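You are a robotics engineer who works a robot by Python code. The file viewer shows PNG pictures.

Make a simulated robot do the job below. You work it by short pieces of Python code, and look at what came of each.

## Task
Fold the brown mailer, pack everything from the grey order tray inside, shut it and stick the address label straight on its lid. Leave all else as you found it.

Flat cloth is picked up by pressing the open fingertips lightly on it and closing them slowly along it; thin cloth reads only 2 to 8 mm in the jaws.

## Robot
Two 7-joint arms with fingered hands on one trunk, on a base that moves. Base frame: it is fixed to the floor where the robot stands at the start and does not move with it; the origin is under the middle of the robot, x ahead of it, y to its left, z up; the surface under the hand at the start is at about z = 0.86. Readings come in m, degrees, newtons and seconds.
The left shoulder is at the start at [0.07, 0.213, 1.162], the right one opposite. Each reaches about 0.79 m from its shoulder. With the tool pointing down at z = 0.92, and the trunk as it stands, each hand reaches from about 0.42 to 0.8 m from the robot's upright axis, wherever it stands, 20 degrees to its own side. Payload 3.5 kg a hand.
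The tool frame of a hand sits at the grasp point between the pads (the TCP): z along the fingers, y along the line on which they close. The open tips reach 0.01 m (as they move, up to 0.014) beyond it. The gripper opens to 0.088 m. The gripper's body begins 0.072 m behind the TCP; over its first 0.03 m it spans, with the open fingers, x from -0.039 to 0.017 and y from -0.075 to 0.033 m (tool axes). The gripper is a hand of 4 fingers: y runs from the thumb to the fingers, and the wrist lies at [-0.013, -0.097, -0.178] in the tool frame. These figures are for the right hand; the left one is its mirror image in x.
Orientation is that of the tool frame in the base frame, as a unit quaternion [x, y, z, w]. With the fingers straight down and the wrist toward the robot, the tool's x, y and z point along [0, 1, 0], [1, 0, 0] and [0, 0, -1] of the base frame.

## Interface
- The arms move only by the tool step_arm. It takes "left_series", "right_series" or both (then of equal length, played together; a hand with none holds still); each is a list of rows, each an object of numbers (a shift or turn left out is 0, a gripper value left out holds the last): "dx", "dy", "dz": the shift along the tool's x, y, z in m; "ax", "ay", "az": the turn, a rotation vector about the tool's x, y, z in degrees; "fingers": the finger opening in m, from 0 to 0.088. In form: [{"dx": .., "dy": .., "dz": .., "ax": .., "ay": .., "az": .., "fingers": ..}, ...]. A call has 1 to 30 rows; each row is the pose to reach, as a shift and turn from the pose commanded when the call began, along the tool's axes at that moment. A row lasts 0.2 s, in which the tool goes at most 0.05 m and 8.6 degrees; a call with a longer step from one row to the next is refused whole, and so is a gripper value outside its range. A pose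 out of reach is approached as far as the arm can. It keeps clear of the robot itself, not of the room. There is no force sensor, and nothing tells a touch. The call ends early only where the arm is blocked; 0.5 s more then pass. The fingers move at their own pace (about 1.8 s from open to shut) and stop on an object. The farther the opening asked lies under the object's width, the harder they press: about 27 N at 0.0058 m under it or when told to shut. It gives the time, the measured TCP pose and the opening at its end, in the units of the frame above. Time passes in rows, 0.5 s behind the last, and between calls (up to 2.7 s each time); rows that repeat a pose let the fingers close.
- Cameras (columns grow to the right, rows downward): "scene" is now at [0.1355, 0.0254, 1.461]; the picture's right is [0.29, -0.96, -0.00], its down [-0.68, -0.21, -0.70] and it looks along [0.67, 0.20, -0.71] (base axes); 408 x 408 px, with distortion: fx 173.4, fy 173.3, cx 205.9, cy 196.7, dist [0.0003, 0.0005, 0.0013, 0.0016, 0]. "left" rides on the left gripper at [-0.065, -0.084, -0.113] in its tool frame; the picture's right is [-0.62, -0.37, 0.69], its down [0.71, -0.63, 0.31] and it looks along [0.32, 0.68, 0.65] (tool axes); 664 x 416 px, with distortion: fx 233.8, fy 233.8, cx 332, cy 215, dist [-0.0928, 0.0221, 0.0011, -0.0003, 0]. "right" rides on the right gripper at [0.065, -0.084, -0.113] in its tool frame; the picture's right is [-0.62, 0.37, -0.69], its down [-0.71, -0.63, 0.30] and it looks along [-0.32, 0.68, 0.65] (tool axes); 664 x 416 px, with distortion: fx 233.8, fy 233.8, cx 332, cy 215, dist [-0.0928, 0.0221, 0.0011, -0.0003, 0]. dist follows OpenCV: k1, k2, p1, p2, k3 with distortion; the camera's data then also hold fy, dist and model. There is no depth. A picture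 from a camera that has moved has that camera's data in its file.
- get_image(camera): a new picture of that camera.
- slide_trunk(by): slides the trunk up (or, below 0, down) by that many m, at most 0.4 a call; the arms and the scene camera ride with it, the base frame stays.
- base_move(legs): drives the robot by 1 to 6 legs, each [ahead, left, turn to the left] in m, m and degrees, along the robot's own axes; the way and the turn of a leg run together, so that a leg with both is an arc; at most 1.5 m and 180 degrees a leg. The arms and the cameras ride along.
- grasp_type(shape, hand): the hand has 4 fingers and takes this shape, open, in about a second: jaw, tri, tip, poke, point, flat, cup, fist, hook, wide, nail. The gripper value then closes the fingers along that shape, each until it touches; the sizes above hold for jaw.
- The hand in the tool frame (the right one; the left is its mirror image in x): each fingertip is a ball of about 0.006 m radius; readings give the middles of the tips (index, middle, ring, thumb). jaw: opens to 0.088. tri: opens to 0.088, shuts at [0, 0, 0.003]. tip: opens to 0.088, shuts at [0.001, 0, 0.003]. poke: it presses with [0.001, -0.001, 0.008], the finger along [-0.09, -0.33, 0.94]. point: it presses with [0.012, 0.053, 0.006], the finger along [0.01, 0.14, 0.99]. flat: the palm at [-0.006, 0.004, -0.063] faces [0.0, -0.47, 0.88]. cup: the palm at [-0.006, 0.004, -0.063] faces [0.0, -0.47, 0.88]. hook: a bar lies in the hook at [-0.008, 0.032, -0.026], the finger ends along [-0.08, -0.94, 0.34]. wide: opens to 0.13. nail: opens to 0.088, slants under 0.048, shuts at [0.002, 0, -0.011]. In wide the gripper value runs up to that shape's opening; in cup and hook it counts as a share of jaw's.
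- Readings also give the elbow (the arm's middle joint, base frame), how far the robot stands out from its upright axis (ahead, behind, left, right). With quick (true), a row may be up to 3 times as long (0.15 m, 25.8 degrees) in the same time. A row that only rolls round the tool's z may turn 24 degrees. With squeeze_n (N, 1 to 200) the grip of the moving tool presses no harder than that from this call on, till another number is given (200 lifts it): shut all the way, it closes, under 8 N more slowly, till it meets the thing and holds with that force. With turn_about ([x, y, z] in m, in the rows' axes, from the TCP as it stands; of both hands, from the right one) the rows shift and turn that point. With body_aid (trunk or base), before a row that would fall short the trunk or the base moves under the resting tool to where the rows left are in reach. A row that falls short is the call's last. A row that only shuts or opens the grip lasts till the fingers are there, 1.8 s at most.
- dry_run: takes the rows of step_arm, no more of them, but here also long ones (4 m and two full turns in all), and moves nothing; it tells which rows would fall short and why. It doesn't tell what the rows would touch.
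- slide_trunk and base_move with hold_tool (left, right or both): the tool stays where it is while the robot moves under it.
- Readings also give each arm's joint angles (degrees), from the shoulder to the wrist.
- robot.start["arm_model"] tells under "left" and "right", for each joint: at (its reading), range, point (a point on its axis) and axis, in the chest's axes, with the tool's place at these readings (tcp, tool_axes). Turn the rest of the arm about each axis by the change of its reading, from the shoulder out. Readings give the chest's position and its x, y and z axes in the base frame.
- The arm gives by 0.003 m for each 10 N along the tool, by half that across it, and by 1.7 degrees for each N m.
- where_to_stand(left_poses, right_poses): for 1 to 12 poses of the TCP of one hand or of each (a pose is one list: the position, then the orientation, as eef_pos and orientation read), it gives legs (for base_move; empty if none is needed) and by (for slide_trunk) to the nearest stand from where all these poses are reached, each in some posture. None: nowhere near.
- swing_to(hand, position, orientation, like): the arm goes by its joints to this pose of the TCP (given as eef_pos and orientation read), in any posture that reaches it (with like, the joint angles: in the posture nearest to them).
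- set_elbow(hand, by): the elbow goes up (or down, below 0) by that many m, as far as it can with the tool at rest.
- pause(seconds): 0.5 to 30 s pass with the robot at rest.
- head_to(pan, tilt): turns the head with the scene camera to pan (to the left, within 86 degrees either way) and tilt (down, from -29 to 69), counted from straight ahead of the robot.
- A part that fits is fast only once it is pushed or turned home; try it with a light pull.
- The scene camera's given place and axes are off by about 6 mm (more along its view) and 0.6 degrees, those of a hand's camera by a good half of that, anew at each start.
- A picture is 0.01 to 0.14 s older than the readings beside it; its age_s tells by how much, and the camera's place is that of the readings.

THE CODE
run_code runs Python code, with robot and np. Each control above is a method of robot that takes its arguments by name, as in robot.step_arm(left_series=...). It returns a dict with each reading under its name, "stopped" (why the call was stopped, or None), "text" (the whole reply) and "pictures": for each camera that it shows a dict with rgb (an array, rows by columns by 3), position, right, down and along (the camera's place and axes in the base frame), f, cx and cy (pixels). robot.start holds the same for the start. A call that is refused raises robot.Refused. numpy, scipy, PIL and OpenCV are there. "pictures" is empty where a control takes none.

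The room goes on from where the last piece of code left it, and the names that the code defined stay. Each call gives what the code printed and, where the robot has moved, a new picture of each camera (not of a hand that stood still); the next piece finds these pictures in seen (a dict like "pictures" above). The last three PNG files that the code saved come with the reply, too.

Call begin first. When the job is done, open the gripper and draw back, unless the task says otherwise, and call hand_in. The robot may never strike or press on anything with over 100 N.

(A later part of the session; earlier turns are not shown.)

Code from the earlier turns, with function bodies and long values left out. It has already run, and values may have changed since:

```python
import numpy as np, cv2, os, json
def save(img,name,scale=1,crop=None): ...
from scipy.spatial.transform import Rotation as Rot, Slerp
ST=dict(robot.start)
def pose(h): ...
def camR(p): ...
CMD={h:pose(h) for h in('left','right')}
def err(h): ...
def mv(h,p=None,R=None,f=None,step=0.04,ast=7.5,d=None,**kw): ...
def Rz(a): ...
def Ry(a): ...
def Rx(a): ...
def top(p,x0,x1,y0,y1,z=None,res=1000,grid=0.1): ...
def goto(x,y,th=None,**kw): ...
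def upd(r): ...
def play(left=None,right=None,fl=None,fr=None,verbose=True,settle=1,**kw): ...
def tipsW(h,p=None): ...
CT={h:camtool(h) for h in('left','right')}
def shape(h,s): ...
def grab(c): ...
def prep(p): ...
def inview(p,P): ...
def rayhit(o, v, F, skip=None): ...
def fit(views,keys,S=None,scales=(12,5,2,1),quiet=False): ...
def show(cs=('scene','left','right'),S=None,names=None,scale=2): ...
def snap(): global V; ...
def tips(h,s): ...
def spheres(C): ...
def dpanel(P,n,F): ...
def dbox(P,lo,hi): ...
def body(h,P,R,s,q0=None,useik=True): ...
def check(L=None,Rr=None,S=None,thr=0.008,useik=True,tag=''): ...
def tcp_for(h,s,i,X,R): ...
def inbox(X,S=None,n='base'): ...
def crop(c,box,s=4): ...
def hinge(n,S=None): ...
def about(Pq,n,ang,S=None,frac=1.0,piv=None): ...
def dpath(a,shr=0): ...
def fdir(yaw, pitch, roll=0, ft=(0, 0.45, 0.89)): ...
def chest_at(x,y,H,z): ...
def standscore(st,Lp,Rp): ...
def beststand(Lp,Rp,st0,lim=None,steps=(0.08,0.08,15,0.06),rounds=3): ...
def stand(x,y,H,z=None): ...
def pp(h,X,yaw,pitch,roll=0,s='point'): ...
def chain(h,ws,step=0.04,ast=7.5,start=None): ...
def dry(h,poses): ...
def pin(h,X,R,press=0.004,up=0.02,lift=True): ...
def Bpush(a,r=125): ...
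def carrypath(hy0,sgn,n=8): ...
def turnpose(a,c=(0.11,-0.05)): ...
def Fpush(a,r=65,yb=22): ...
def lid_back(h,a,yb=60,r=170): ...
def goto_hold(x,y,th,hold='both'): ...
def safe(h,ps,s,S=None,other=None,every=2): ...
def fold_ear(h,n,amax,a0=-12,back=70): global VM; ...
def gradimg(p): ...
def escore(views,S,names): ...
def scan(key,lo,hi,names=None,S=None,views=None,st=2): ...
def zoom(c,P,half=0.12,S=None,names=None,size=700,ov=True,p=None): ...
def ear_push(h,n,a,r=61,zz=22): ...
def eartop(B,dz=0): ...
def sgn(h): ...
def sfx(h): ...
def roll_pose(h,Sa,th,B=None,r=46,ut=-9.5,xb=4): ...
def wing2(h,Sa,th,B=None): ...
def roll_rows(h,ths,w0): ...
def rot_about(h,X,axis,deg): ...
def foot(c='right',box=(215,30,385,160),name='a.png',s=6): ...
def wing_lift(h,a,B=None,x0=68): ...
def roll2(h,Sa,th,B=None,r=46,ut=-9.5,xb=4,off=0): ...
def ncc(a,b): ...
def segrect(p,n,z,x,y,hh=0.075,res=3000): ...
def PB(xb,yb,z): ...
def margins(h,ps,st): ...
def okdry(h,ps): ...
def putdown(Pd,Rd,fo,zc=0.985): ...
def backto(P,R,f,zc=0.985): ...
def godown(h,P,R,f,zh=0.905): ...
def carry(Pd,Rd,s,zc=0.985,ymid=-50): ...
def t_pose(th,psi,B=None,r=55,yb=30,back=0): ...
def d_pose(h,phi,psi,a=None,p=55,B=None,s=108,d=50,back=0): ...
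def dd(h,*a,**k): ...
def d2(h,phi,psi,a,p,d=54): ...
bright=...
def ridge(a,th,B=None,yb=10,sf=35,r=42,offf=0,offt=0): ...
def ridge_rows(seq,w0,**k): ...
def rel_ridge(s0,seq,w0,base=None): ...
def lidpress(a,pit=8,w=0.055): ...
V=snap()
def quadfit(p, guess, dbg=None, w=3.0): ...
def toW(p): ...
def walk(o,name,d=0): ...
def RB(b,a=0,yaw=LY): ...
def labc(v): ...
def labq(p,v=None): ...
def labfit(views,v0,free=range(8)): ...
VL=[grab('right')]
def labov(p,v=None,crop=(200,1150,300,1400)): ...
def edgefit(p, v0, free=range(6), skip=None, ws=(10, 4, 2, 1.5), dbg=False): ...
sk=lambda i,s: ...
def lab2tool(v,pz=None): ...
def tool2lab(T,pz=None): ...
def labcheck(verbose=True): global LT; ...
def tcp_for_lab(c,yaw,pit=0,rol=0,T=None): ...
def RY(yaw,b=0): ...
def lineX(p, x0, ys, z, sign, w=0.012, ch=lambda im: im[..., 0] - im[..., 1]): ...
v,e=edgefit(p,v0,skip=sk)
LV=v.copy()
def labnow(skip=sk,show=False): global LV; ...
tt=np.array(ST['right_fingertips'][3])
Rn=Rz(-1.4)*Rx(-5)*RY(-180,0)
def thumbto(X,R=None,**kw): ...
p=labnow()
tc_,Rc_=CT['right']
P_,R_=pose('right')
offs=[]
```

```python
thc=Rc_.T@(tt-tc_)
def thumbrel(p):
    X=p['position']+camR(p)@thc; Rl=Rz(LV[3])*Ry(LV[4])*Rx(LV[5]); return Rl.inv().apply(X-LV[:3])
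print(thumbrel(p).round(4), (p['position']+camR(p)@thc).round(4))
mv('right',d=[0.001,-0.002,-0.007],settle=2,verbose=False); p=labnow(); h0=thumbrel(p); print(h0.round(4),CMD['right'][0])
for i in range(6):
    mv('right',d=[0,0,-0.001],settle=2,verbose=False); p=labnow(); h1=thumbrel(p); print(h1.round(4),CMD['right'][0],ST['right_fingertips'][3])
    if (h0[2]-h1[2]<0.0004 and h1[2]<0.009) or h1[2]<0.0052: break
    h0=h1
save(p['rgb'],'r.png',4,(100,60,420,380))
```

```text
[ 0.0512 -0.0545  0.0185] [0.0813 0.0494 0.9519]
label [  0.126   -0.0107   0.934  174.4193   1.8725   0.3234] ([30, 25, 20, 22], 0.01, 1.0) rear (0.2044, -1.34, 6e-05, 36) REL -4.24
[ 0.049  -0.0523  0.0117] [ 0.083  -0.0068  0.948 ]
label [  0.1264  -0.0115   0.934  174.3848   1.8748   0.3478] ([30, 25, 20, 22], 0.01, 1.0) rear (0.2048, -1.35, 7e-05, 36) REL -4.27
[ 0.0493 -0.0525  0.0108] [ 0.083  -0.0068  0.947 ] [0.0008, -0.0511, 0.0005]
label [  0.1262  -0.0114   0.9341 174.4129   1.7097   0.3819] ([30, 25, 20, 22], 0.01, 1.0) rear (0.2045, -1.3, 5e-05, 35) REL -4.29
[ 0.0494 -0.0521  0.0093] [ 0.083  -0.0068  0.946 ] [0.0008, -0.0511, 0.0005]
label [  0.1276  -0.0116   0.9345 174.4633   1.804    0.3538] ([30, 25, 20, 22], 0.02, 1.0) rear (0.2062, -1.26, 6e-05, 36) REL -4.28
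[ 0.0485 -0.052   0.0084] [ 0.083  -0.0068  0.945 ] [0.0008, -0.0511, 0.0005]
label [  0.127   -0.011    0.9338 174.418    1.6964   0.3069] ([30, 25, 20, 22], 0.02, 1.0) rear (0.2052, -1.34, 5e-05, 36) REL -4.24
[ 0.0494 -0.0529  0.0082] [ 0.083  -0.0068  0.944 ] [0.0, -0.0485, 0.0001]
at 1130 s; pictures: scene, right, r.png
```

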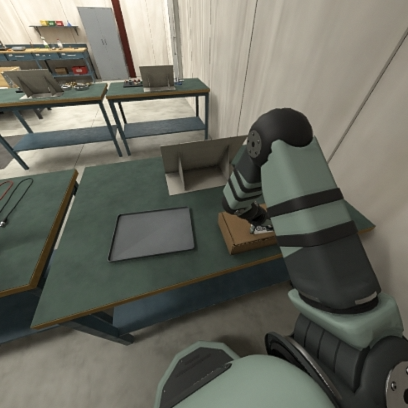

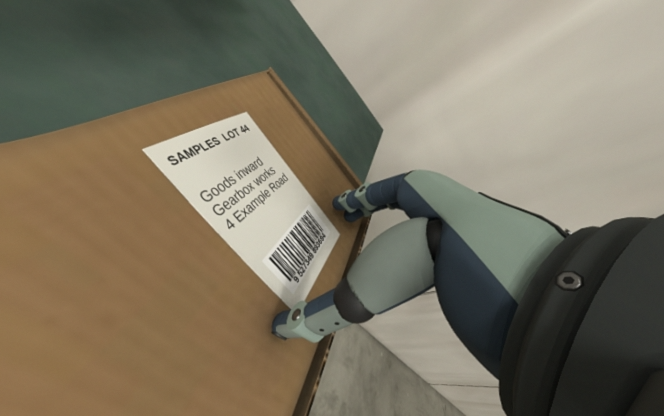

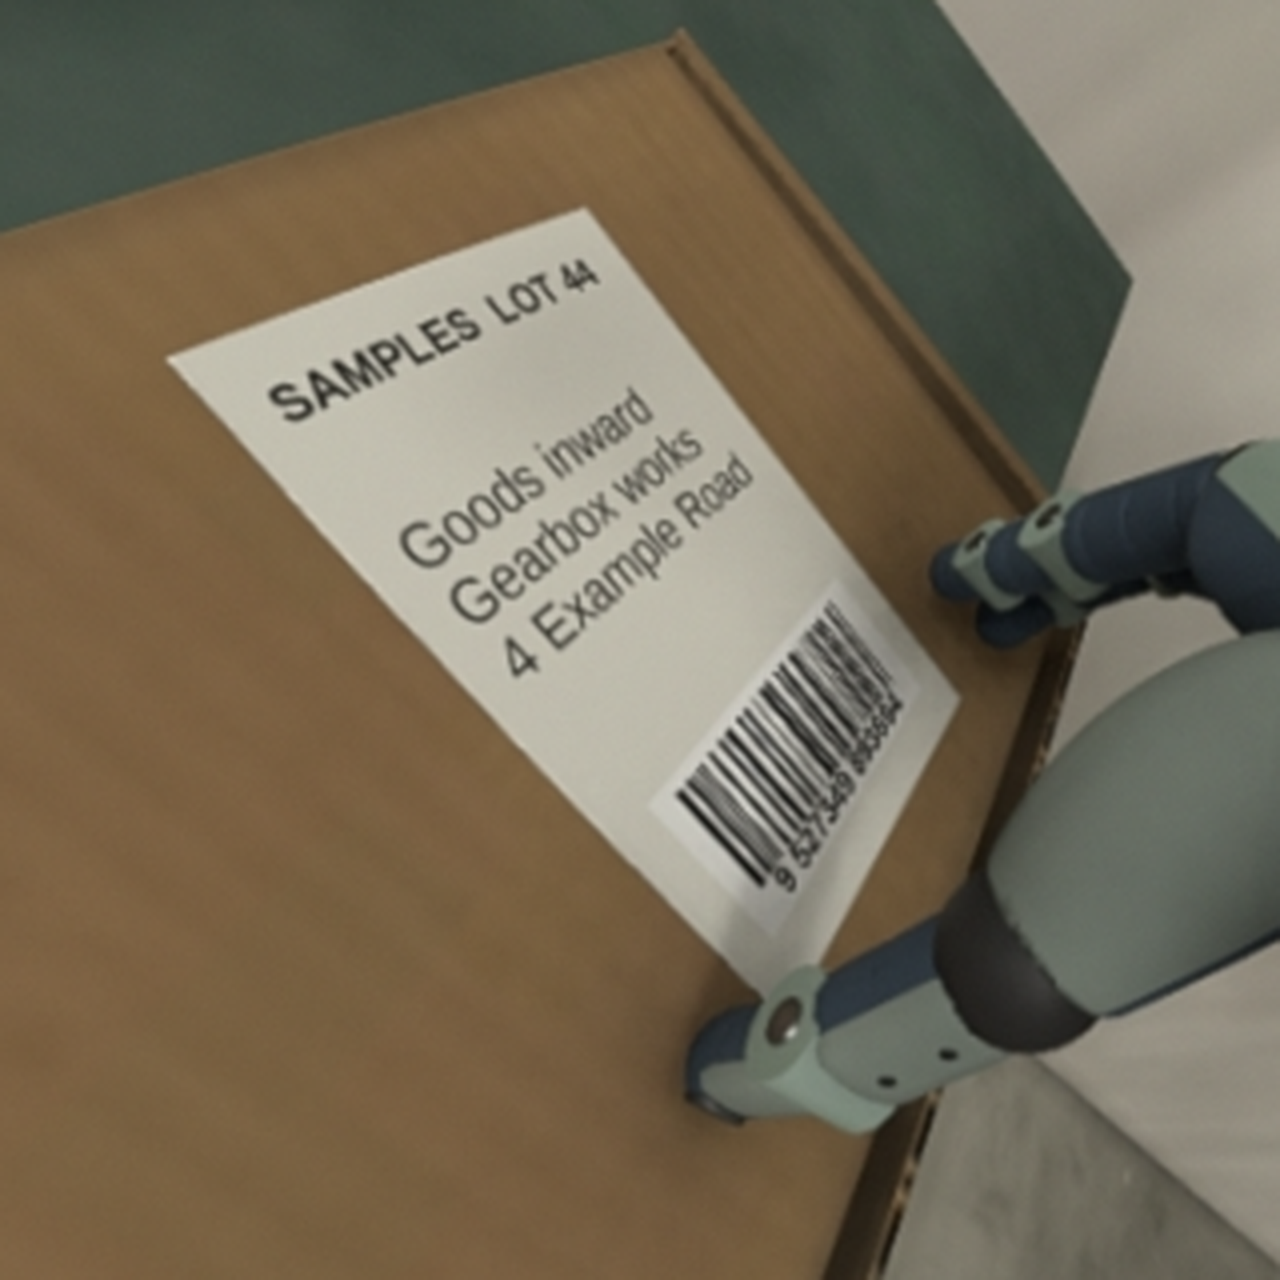

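```python
def rel(p): 
    rr=lineX(p,0.207,np.linspace(-0.10,0.10,50),0.938,1); return (LV[3]-rr[1])%360-180
mv('right',d=[0.0005,-0.006,0.0003],step=0.002,settle=2,verbose=False); p=labnow(); print(thumbrel(p).round(4),CMD['right'][0],ST['right_fingertips'][3])
for i in range(5):
    mv('right',d=[0,-0.002,0],settle=2,verbose=False); p=labnow(); h1=thumbrel(p); print(h1.round(4),CMD['right'][0],ST['right_fingertips'][3])
    if rel(p)>-1.2: break
save(p['rgb'],'r.png',4,(100,60,420,380))
```

```text
label [  0.1274  -0.0109   0.9334 174.431    1.7486   0.3778] ([30, 25, 20, 22], 0.01, 1.0) rear (0.2054, -1.31, 5e-05, 35) REL -4.26
[ 0.0483 -0.0467  0.0081] [ 0.0835 -0.0128  0.9443] [0.0, -0.0485, 0.0001]
label [  0.128   -0.0119   0.9353 174.6487   1.8829   0.3638] ([30, 25, 20, 22], 0.01, 1.0) rear (0.2069, -1.42, 5e-05, 34) REL -3.93
[ 0.0479 -0.0456  0.0085] [ 0.0835 -0.0148  0.9443] [-0.0004, -0.0475, 0.0015]
label [  0.1283  -0.0125   0.9343 175.2644   1.7323   0.4744] ([30, 25, 20, 22], 0.02, 1.0) rear (0.2061, -1.45, 5e-05, 34) REL -3.29
[ 0.0477 -0.0453  0.0084] [ 0.0835 -0.0168  0.9443] [-0.0004, -0.0475, 0.0015]
label [  0.129   -0.0143   0.9346 175.9233   1.833    0.4623] ([30, 25, 20, 22], 0.01, 1.0) rear (0.2065, -1.3, 6e-05, 33) REL -2.78
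[ 0.0477 -0.0456  0.0084] [ 0.0835 -0.0188  0.9443] [0.0013, -0.047, 0.0016]
label [  0.1278  -0.0157   0.9352 176.3366   1.8354   0.3459] ([30, 25, 20, 22], 0.01, 1.0) rear (0.2055, -1.4, 6e-05, 32) REL -2.26
[ 0.0478 -0.0448  0.0082] [ 0.0835 -0.0208  0.9443] [0.0013, -0.0486, 0.0002]
label [  0.1289  -0.0171   0.934  177.2519   1.7906   0.4625] ([30, 25, 20, 22], 0.01, 1.0) rear (0.2056, -1.3, 6e-05, 32) REL -1.45
[ 0.0469 -0.0449  0.0081] [ 0.0835 -0.0228  0.9443] [-0.0002, -0.0477, -0.0001]
at 1148 s; pictures: scene, right, r.png
```

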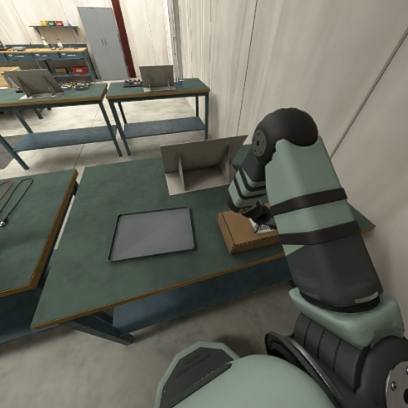

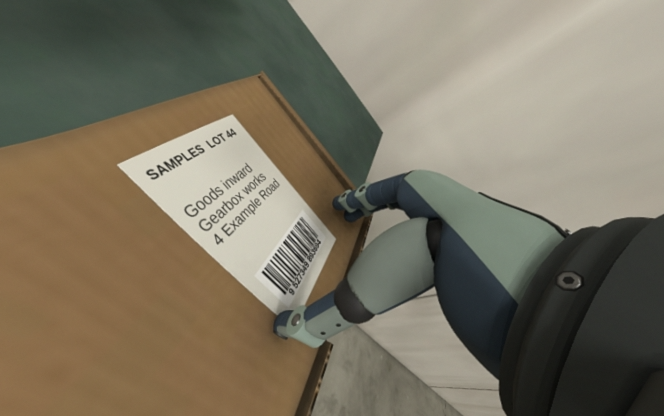

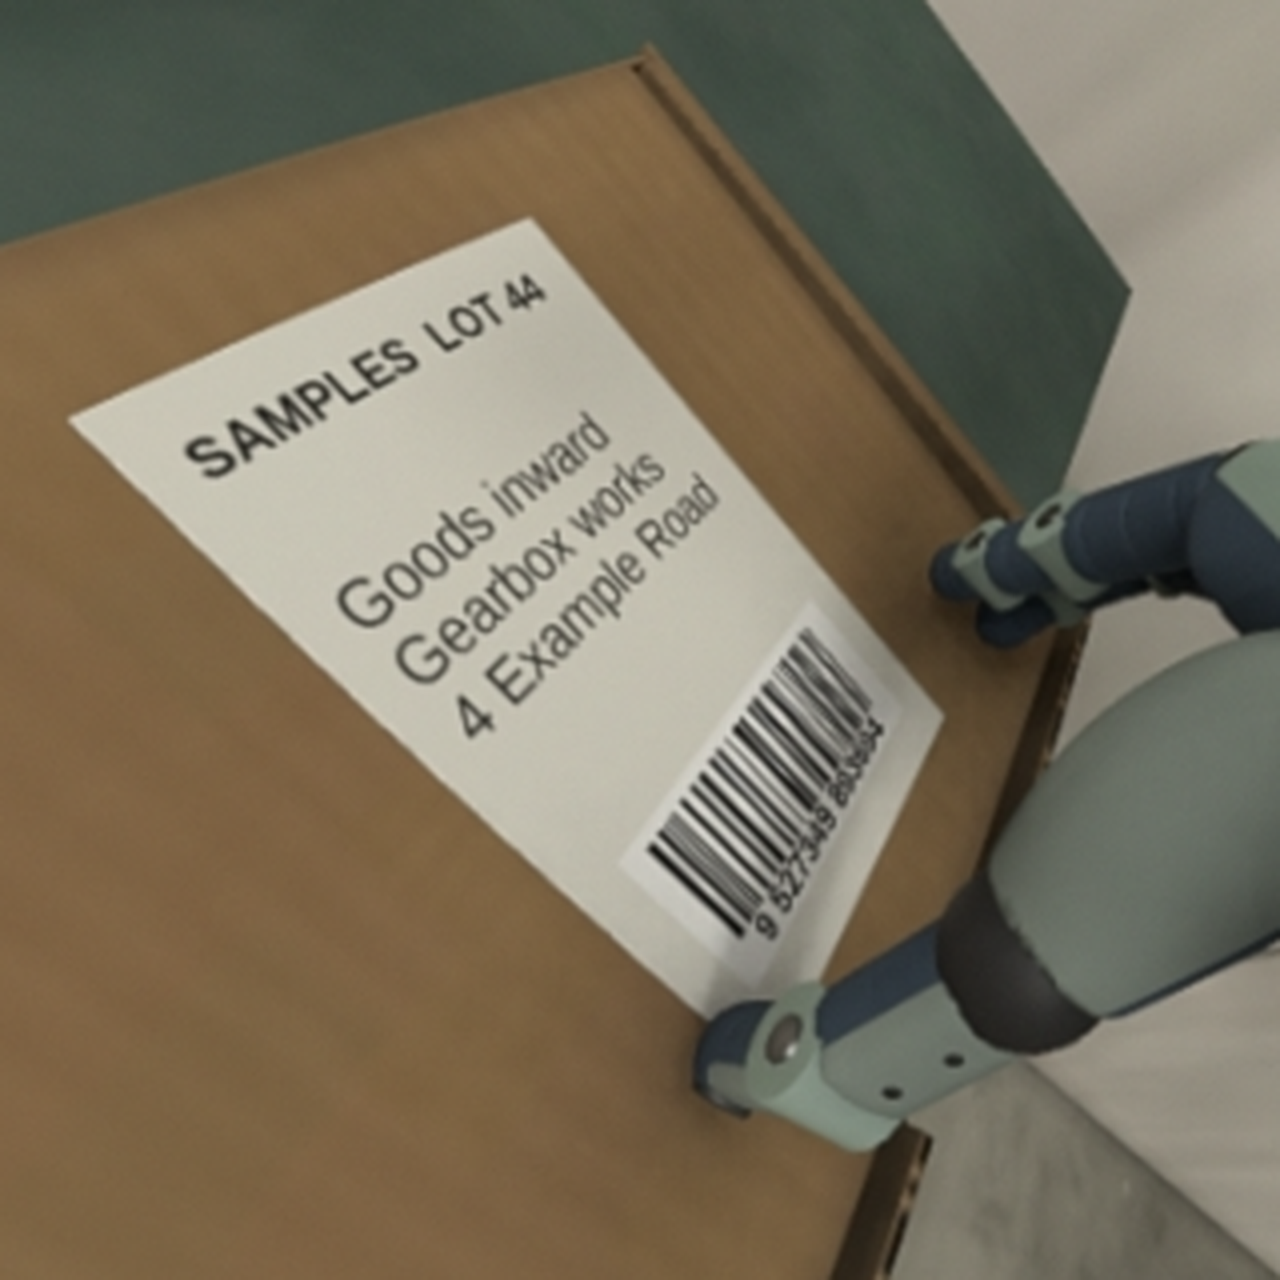

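```python
for i in range(3):
    a=rel(p)
    if a>-0.3: break
    mv('right',d=[0,-min(0.002,abs(a)/0.68*0.002),0],settle=2,verbose=False); p=labnow(); print(thumbrel(p).round(4),CMD['right'][0])
mv('right',d=[0,0.005,0.004],step=0.003,settle=1,verbose=False)
mv('right',d=[0,0.004,0.02],step=0.01,settle=2,verbose=False); p=labnow()
ps_=chain('right',[(np.array([0.055,-0.02,1.0]),RY(-170,0))])
if okdry('right',ps_): play(right=ps_,settle=2)
p=labnow(skip=None)
save(bright(top(p,0.02,0.24,-0.15,0.16,0.936,3500,0.02)),'t.png')
```

```text
label [  0.1291  -0.0186   0.9351 178.324    1.7932   0.4228] ([30, 25, 20, 22], 0.02, 1.0) rear (0.2059, -1.34, 5e-05, 31) REL -0.34
[ 0.0476 -0.045   0.0083] [ 0.0835 -0.0248  0.9443]
label [  0.1293  -0.0182   0.934  178.4186   1.7849   0.4975] ([30, 25, 20, 22], 0.02, 1.0) rear (0.2054, -1.22, 6e-05, 31) REL -0.36
[ 0.0473 -0.0445  0.0081] [ 0.0835 -0.0258  0.9443]
label [  0.1289  -0.0191   0.9341 178.4702   1.7997   0.4808] ([30, 25, 20, 22], 0.02, 1.0) rear (0.2049, -1.36, 5e-05, 31) REL -0.17
[ 0.0475 -0.0442  0.0081] [ 0.0835 -0.0269  0.9443]
label [  0.1299  -0.0212   0.9339 178.3616   1.6747   0.6273] ([30, 25, 20, 22], 0.02, 1.0) rear (0.2059, -1.25, 6e-05, 33) REL -0.39
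every row is in reach
right at [ 0.0526 -0.0179  0.9999] err [-0.0024  0.0021 -0.0001] 0.5 w 0.0871 q [148  10  -8 131  40  -3  69] t 1162.5
label [  0.1297  -0.0204   0.935  178.2375   1.6814   0.517 ] ([30, 30, 30, 30], 0.01, 1.0) rear (0.2058, -1.31, 7e-05, 37) REL -0.45
at 1162 s; pictures: scene, right, t.png
```

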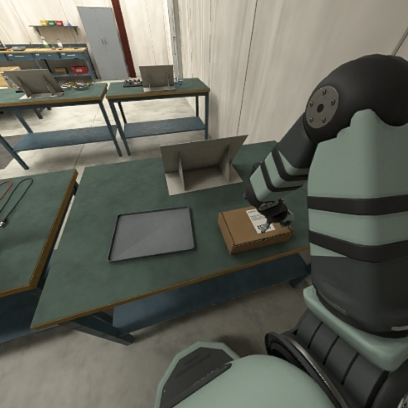

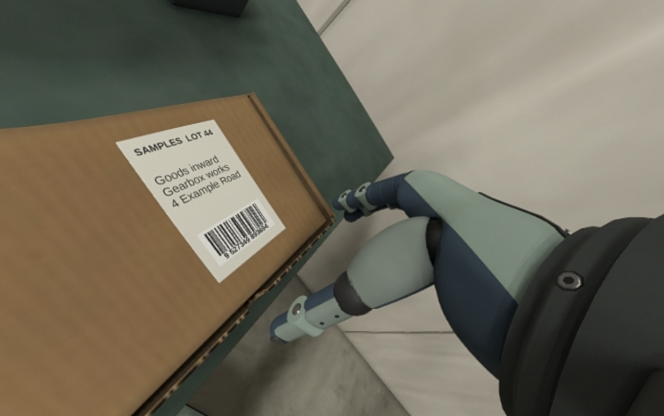

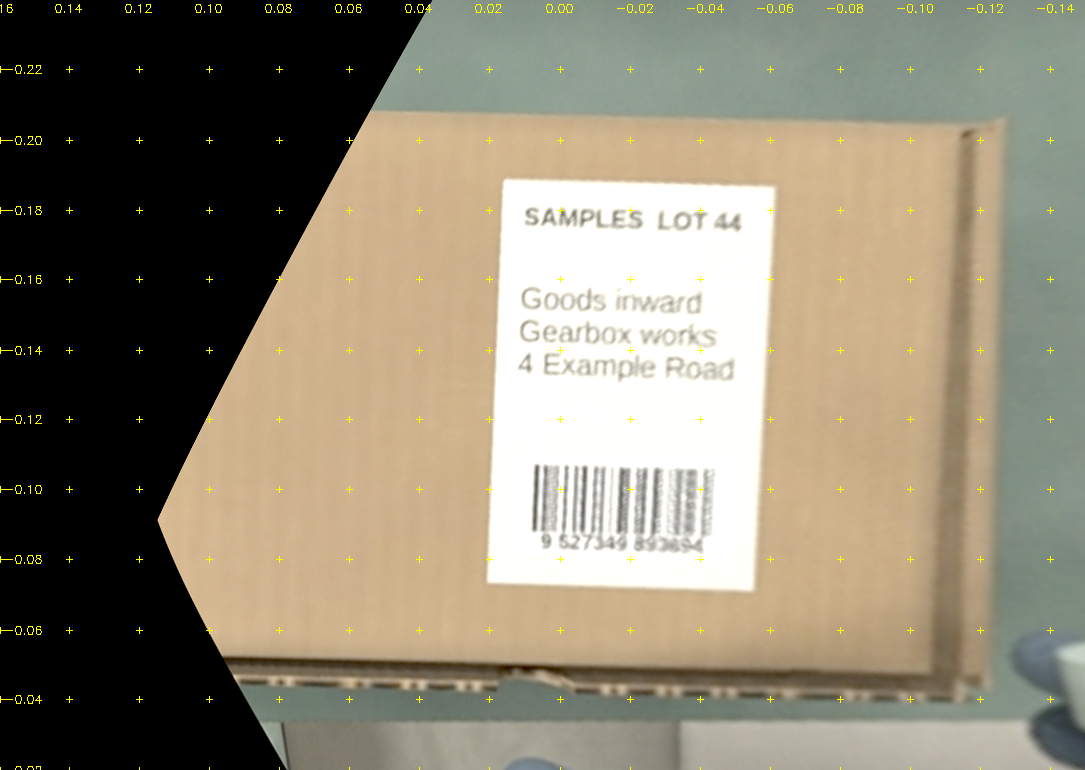

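```python
mv('right',[0.10,-0.02,1.0],RY(-125,0),settle=1)
shape('right','poke'); print(ST['right_fingertips'])
fd=np.array([-0.09,-0.33,0.94]); fd/=np.linalg.norm(fd)
R0=RY(-125,0); Rp=Rot.align_vectors([[0,0,-1]],[R0.apply(fd)])[0]*R0
tt=np.array(ST['right_fingertips'][0]); thc=Rc_.T@(tt-tc_)
def labpt(x,y,h): return LV[:3]+(Rz(LV[3])*Ry(LV[4])*Rx(LV[5])).apply([x,y,0])+[0,0,h]
LV0=LV.copy()
X=labpt(0,0,0.016); ps_=chain('right',[(X+[0,0,0.02]-Rp.apply(tt),Rp),(X-Rp.apply(tt),Rp)],step=0.02)
safe('right',ps_,'poke',every=3)
if okdry('right',ps_): play(right=ps_,settle=2)
p=labnow(skip=None); print(thumbrel(p).round(4),tipsW('right').round(4))
save(p['rgb'],'r.png',2)
```

```text
right at [ 0.0991 -0.0191  1.0011] err [-0.0009  0.0009  0.0011] 0.3 w 0.0871 q [156  24 -18 131  22  19  13] t 1164.4
[[0.0015, 0.0046, 0.0047], [-0.0075, -0.0023, -0.0373], [-0.0214, -0.0055, -0.0406], [0.0094, 0.0021, -0.0327]]
[ 0.1079 -0.0195  0.9913] R 
[ 0.1238 -0.0185  0.9538] R 
[ 0.1238 -0.0185  0.9538] R 
every row is in reach
right at [ 0.1216 -0.0181  0.9546] err [-0.0021  0.0004  0.0008] 0.4 w 0.0001 q [134  23 -11 132  31  56  35] t 1167.6
label [  0.1301  -0.02     0.9342 178.2995   1.6717   0.1996] ([30, 30, 30, 12], 0.02, 0.98) rear (0.2031, -1.17, 0.00016, 50) REL -0.53
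[ 0.0046 -0.0002  0.0172] [[ 0.124  -0.0169  0.9521]
 [ 0.1024 -0.0179  0.9907]
 [ 0.0906 -0.0256  0.9937]
 [ 0.1112 -0.0087  0.9861]]
at 1168 s; pictures: scene, right, r.png
```

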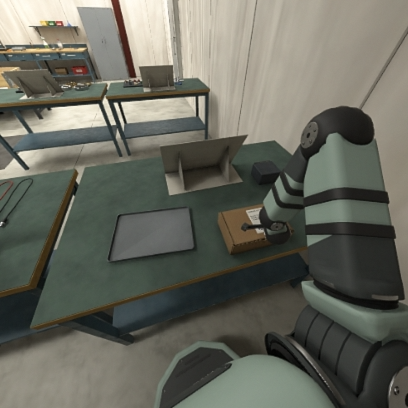

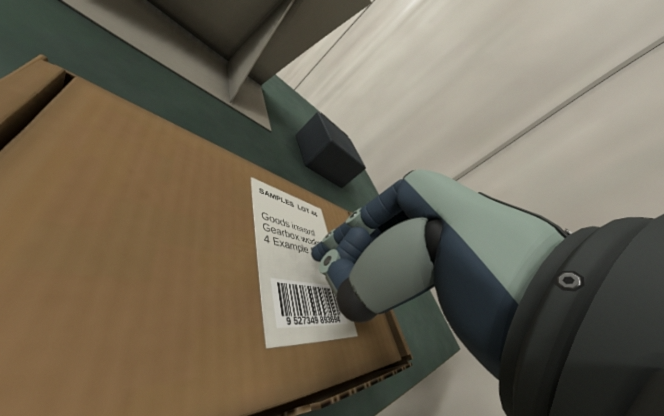

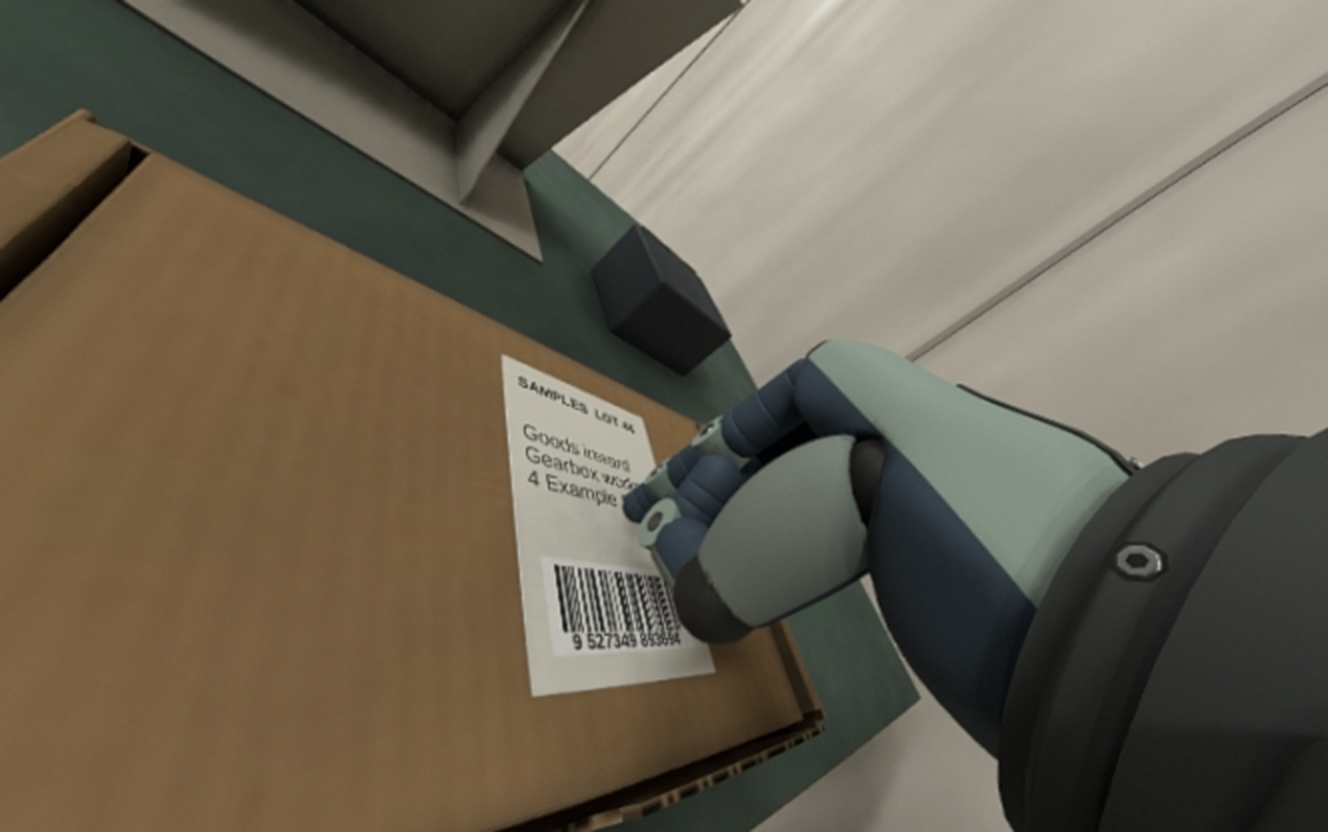

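```python
mv('right',d=[0.004,0,-0.008],step=0.004,settle=2,verbose=False); p=labnow(skip=None); print(thumbrel(p).round(4),CMD['right'][0],err('right'))
for i in range(5):
    mv('right',d=[0,0,-0.0015],settle=2,verbose=False); p=labnow(skip=None); print(thumbrel(p).round(4),CMD['right'][0],err('right'),ST['right_fingertips'][0])
save(p['rgb'],'r.png',2)
```

```text
label [  0.1311  -0.0197   0.9351 178.2781   1.7069   0.1091] ([30, 30, 30, 10], 0.04, 0.98) rear (0.2056, -1.34, 0.00016, 50) REL -0.38
[-0.0007  0.0001  0.0085] [ 0.1278 -0.0185  0.9458] (array([-0.0019, -0.001 , -0.0001]), np.float64(0.43086682658784586))
label [  0.1306  -0.0204   0.9347 178.266    1.6712   0.0869] ([30, 30, 30, 10], 0.02, 0.98) rear (0.2043, -1.3, 0.00021, 50) REL -0.43
[-0.001  -0.0006  0.0067] [ 0.1278 -0.0185  0.9443] (array([-0.0009,  0.0018,  0.0012]), np.float64(0.3621323359953041)) [0.0021, 0.0003, 0.0029]
label [  0.1301  -0.0198   0.9353 178.2021   1.7052   0.1604] ([30, 30, 30, 10], 0.01, 0.99) rear (0.205, -1.52, 0.00018, 50) REL -0.28
[-0.0006  0.      0.0057] [ 0.1278 -0.0185  0.9428] (array([-0.0021,  0.0005,  0.0003]), np.float64(0.35420860170595714)) [0.0021, 0.0003, 0.0029]
label [  0.1302  -0.0198   0.9353 178.2053   1.6538   0.1363] ([30, 30, 30, 11], 0.06, 0.96) rear (0.205, -1.43, 0.00016, 50) REL -0.36
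[-0.0009  0.0002  0.0056] [ 0.1278 -0.0185  0.9413] (array([-0.0017,  0.0005,  0.0016]), np.float64(0.35420860170595714)) [0.0021, 0.0003, 0.0029]
label [  0.1307  -0.0202   0.9352 178.2704   1.7437   0.2545] ([30, 30, 30, 9], 0.01, 0.98) rear (0.2056, -1.36, 0.0002, 50) REL -0.37
[-0.0006 -0.0001  0.0055] [ 0.1278 -0.0185  0.9398] (array([-0.002 ,  0.0007,  0.003 ]), np.float64(0.39999674509430666)) [0.0021, 0.0003, 0.0029]
label [  0.13    -0.0204   0.9345 178.2139   1.7932   0.2071] ([30, 30, 30, 10], 0.12, 0.98) rear (0.2039, -1.3, 0.00015, 50) REL -0.49
[-0.0004 -0.0003  0.0055] [ 0.1278 -0.0185  0.9383] (array([-0.0022,  0.0009,  0.0046]), np.float64(0.5346390152767563)) [0.0021, 0.0003, 0.0029]
at 1172 s; pictures: scene, right, r.png
```

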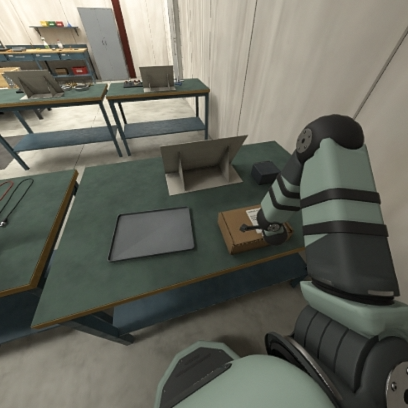

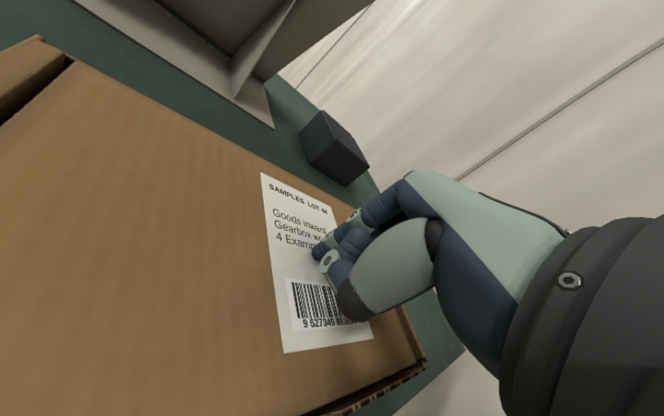

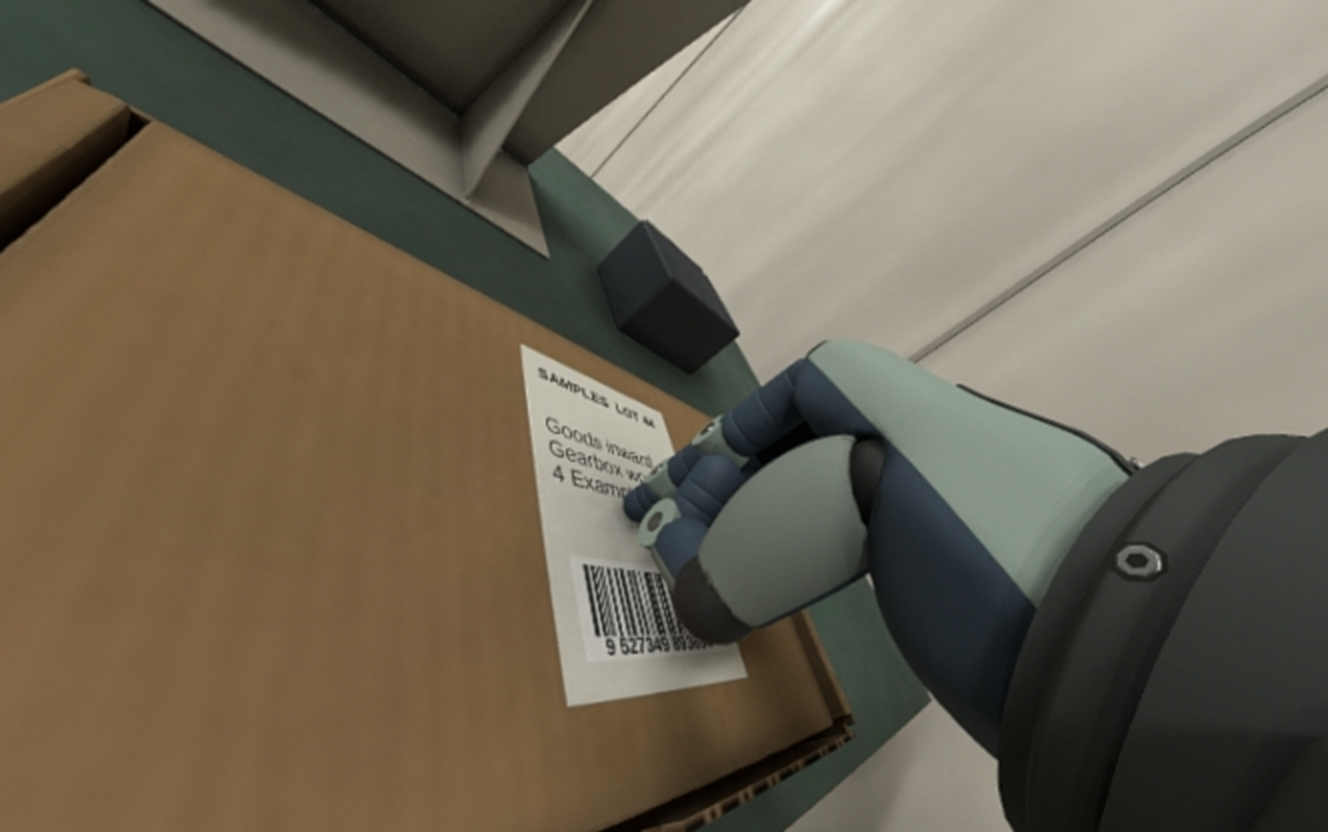

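```python
upd(robot.pause(seconds=1.0))
Pc0=CMD['right'][0].copy(); Pc0[2]=0.9431
Rl=Rz(178.3)*Ry(1.7)
mv('right',Pc0+[0,0,0.012],step=0.008,settle=1,verbose=False)
for x,y in((-0.045,-0.026),(-0.045,0),(-0.045,0.026),(0,0.026),(0.045,0.026),(0.045,0),(0.045,-0.026),(0,-0.026)):
    Q=Pc0+Rl.apply([x,y,0])
    ps_=chain('right',[(Q+[0,0,0.012],Rp)],step=0.025)+[(Q+[0,0,0.012],Rp),(Q+[0,0,0.004],Rp),(Q+[0,0,0.001],Rp),(Q-[0,0,0.0015],Rp),(Q-[0,0,0.0035],Rp)]
    if not dry('right',ps_).startswith('every'): print('skip',x,y,dry('right',ps_)); continue
    r=play(right=ps_,settle=4,verbose=False); print((x,y),r['ok'],err('right')[0],tipsW('right')[0].round(4))
    mv('right',Q+[0,0,0.012],step=0.008,settle=1,verbose=False)
    if not r['ok']: break
mv('right',Pc0+[0,0,0.03],step=0.02,settle=2,verbose=False)
p=labnow(skip=None)
save(p['rgb'],'r.png',2)
```

```text
(-0.045, -0.026) True [0.0001 0.0005 0.0035] [0.1745 0.0081 0.9426]
(-0.045, 0) True [-0.0003  0.0017  0.003 ] [ 0.1723 -0.0155  0.9415]
(-0.045, 0.026) True [-0.0024  0.0021  0.0021] [ 0.1692 -0.0414  0.9403]
(0, 0.026) True [-0.0019  0.0016  0.0041] [ 0.1267 -0.0422  0.9421]
(0.045, 0.026) True [-0.0006  0.0004  0.0037] [ 0.0836 -0.0411  0.9404]
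(0.045, 0) True [-0.0004  0.002   0.004 ] [ 0.0853 -0.0146  0.9404]
(0.045, -0.026) True [-0.001   0.0001  0.0043] [0.0843 0.0106 0.9404]
(0, -0.026) True [-0.0014  0.0013  0.0039] [0.1301 0.0101 0.9409]
label [  0.132   -0.0199   0.9346 178.2702   1.8217   0.0853] ([30, 30, 30, 26], 0.03, 0.98) rear (0.2067, -1.34, 0.00013, 50) REL -0.39
at 1203 s; pictures: scene, right, r.png
```

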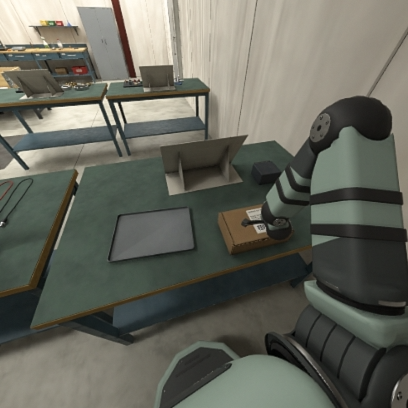

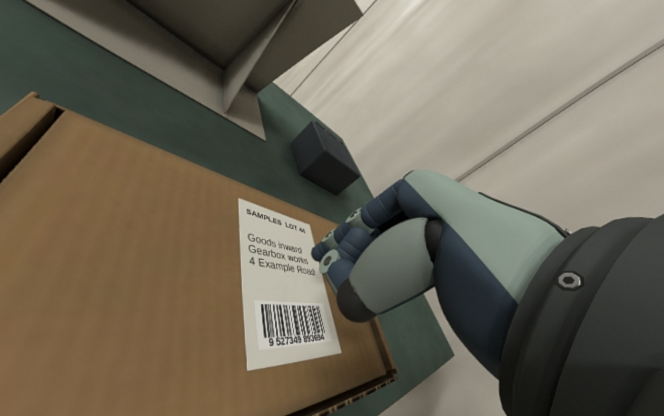

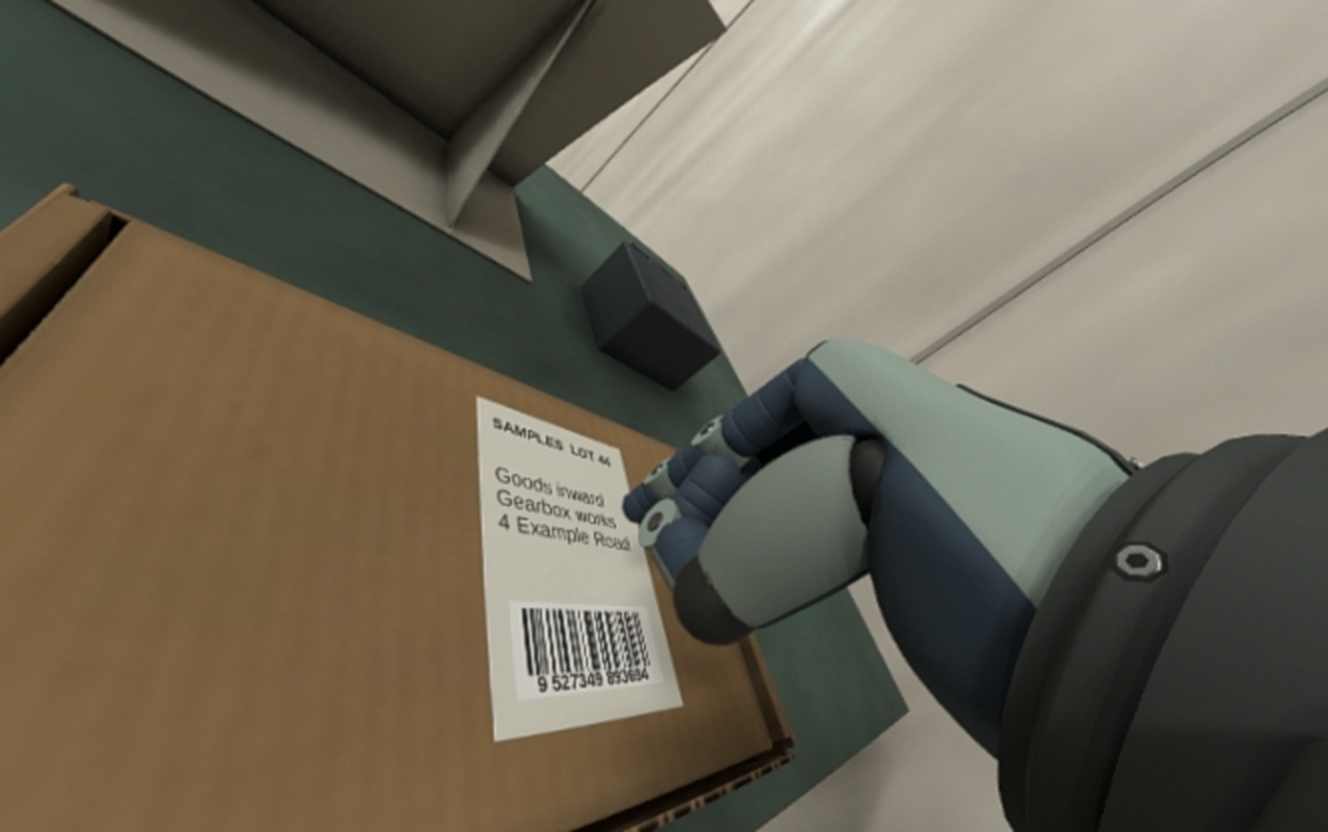

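```python
mv('right',[0.09,-0.01,0.99],RY(-150,0),settle=1,verbose=False)
shape('right','tri'); print(ST['right_fingertips'])
tt=np.array([0.0008,-0.0511,0.0005]); thc=Rc_.T@(tt-tc_)
mv('right',[0.084,-0.012,0.965],Rn,settle=2,verbose=False)
mv('right',[0.084,-0.017,0.949],Rn,step=0.008,settle=2,verbose=False); p=labnow(); h=thumbrel(p); print(h.round(4))
mv('right',d=[0,0,-(h[2]-0.0078)],step=0.002,settle=2,verbose=False); p=labnow(); h=thumbrel(p); print(h.round(4),CMD['right'][0],ST['right_fingertips'][3])
for i in range(7):
    mv('right',d=[0,-0.0025,0],settle=2,verbose=False); p=labnow(); h1=thumbrel(p); print(h1.round(4),CMD['right'][0],ST['right_fingertips'][3])
    if rel(p)>0.3 or h1[1]>-0.039: break
save(p['rgb'],'r.png',4,(100,60,420,380))
```

```text
[[0.0054, 0.044, 0.0038], [-0.0072, 0.0439, 0.0043], [-0.0204, -0.0066, -0.0457], [0.0, -0.0466, 0.002]]
label [  0.1299  -0.019    0.9348 178.4374   1.8951   0.4173] ([30, 25, 20, 22], 0.01, 1.0) rear (0.2062, -1.23, 6e-05, 34) REL -0.33
[ 0.0476 -0.0537  0.0126]
label [  0.13    -0.0195   0.9339 178.3157   1.7716   0.5286] ([30, 25, 20, 22], 0.0, 1.0) rear (0.2058, -1.28, 5e-05, 33) REL -0.40
[ 0.0472 -0.0537  0.0076] [ 0.084  -0.017   0.9442] [-0.0003, -0.0502, 0.0013]
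label [  0.1296  -0.0203   0.9344 178.2961   1.684    0.5236] ([30, 25, 20, 22], 0.01, 1.0) rear (0.2055, -1.36, 5e-05, 32) REL -0.34
[ 0.0473 -0.0508  0.0076] [ 0.084  -0.0195  0.9442] [-0.0001, -0.0522, 0.0014]
label [  0.1291  -0.0195   0.9342 178.3006   1.7383   0.5074] ([30, 25, 20, 22], 0.03, 1.0) rear (0.205, -1.34, 5e-05, 32) REL -0.36
[ 0.0473 -0.0487  0.0077] [ 0.084  -0.022   0.9442] [0.0016, -0.0501, 0.0016]
label [  0.1297  -0.0195   0.9354 178.3897   1.7541   0.546 ] ([30, 25, 20, 22], 0.01, 1.0) rear (0.2062, -1.21, 6e-05, 32) REL -0.40
[ 0.0467 -0.0465  0.0077] [ 0.084  -0.0245  0.9442] [0.0002, -0.0522, 0.001]
label [  0.1297  -0.0201   0.9349 178.3669   1.8904   0.394 ] ([30, 25, 20, 22], 0.01, 1.0) rear (0.2061, -1.34, 5e-05, 31) REL -0.29
[ 0.0472 -0.0445  0.0077] [ 0.084  -0.027   0.9442] [0.0004, -0.0493, 0.0013]
label [  0.1299  -0.0206   0.9339 178.4333   1.8355   0.5019] ([30, 25, 20, 22], 0.01, 1.0) rear (0.2057, -1.21, 5e-05, 30) REL -0.36
[ 0.0467 -0.042   0.0087] [ 0.084  -0.0295  0.9442] [0.0005, -0.0459, 0.0011]
label [  0.1294  -0.0202   0.9335 178.4823   1.9439   0.5354] ([30, 25, 20, 22], 0.01, 1.0) rear (0.2049, -1.18, 5e-05, 30) REL -0.34
[ 0.0462 -0.0391  0.0087] [ 0.084  -0.032   0.9442] [0.0007, -0.0464, 0.0015]
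label [  0.13    -0.0202   0.9342 178.4153   1.8989   0.6152] ([30, 25, 20, 22], 0.01, 1.0) rear (0.206, -1.19, 5e-05, 30) REL -0.39
[ 0.0459 -0.0379  0.0086] [ 0.084  -0.0345  0.9442] [-0.0001, -0.047, 0.0004]
at 1223 s; pictures: scene, right, r.png
```

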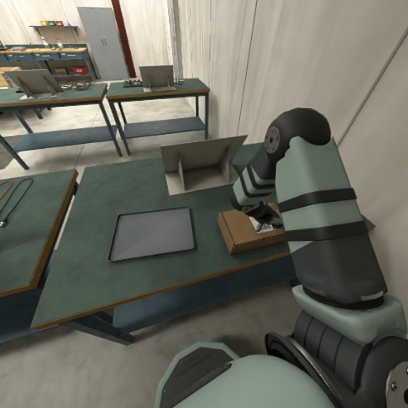

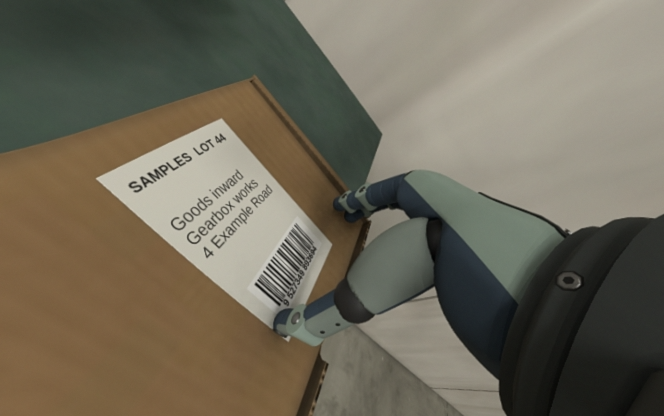

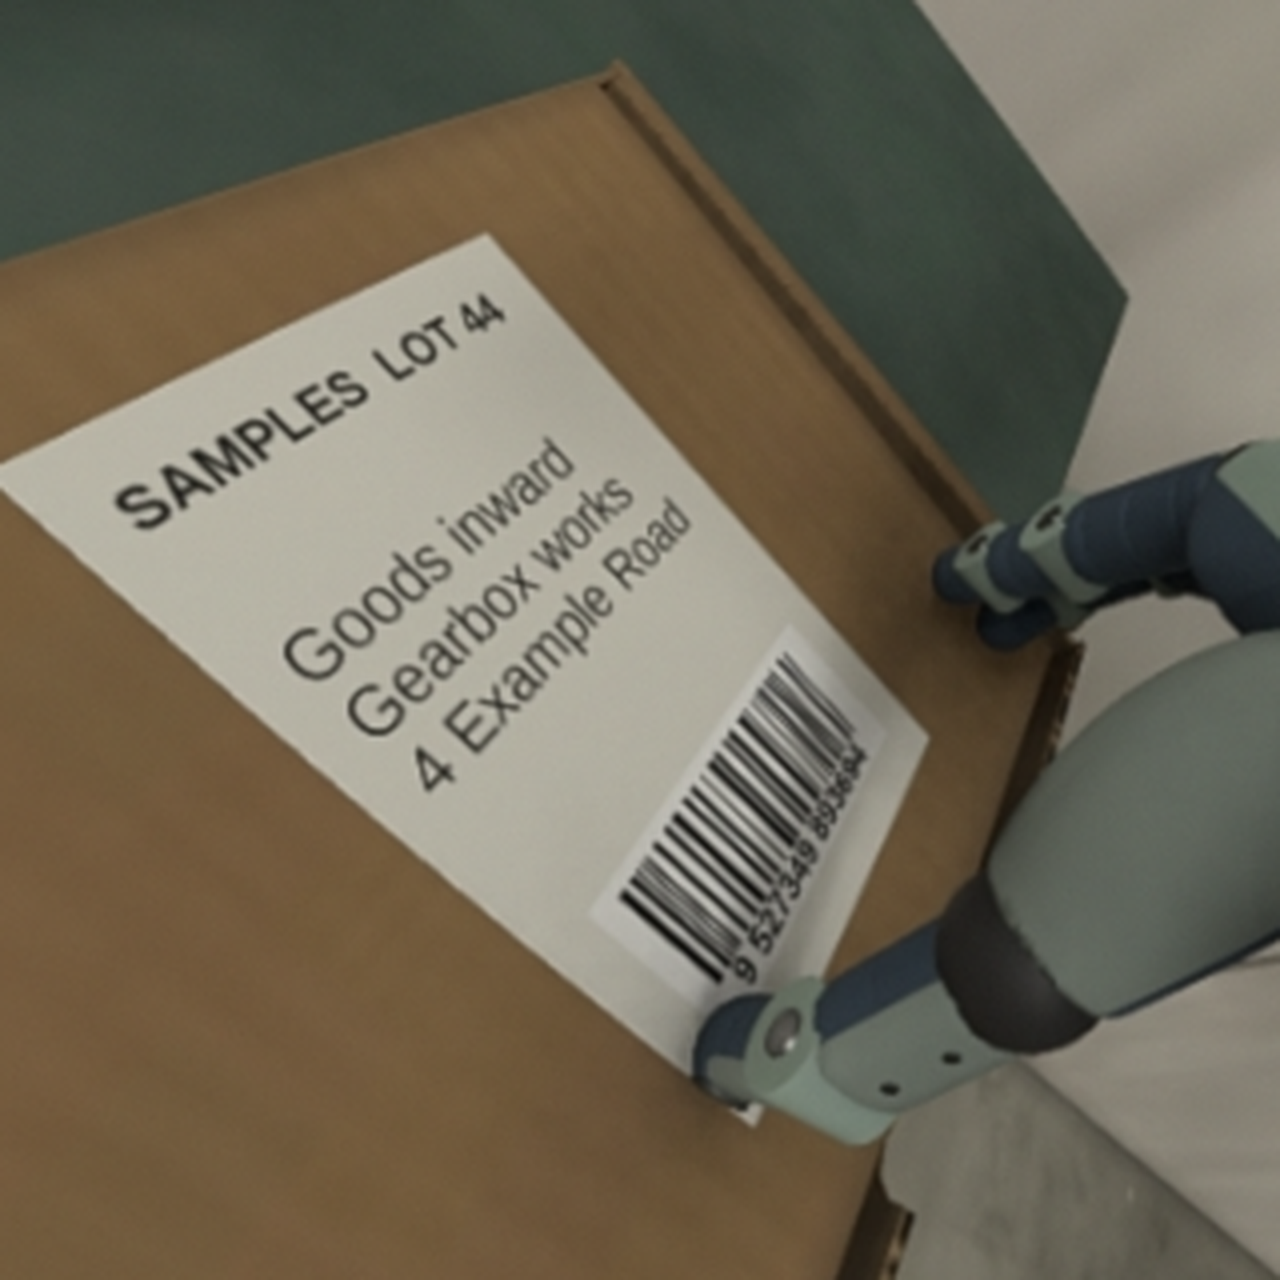

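```python
mv('right',d=[0,0,0.01],step=0.005,settle=1,verbose=False)
ps_=chain('right',[(np.array([0.075,-0.03,1.02]),RY(-165,0)),(np.array([0.08,-0.05,1.06]),RY(-100,0))],step=0.03)
if okdry('right',ps_): play(right=ps_,settle=2)
goto(-0.50,0.15,0)
upd(robot.head_to(pan=-10,tilt=42))
snap()
save(V['scene']['rgb'],'s.png',3); save(V['right']['rgb'],'r.png',2); save(V['left']['rgb'],'l.png',2)
print(pose('right')[0],pose('left')[0])
```

```text
every row is in reach
right at [ 0.0801 -0.05    1.0601] err [ 0.0001 -0.      0.0001] 0.5 w 0.0866 q [170  20 -45 129 -12   3 -28] t 1228.3
base [np.float64(-0.497), np.float64(0.1478), 0.2] None [] [0.558, 0.265, 0.425, 0.495] 1231.3
[-0.1139 -0.2973  1.0591] [0.0186 0.4655 1.1714]
at 1232 s; pictures: scene, right, left, s.png, r.png, l.png
```

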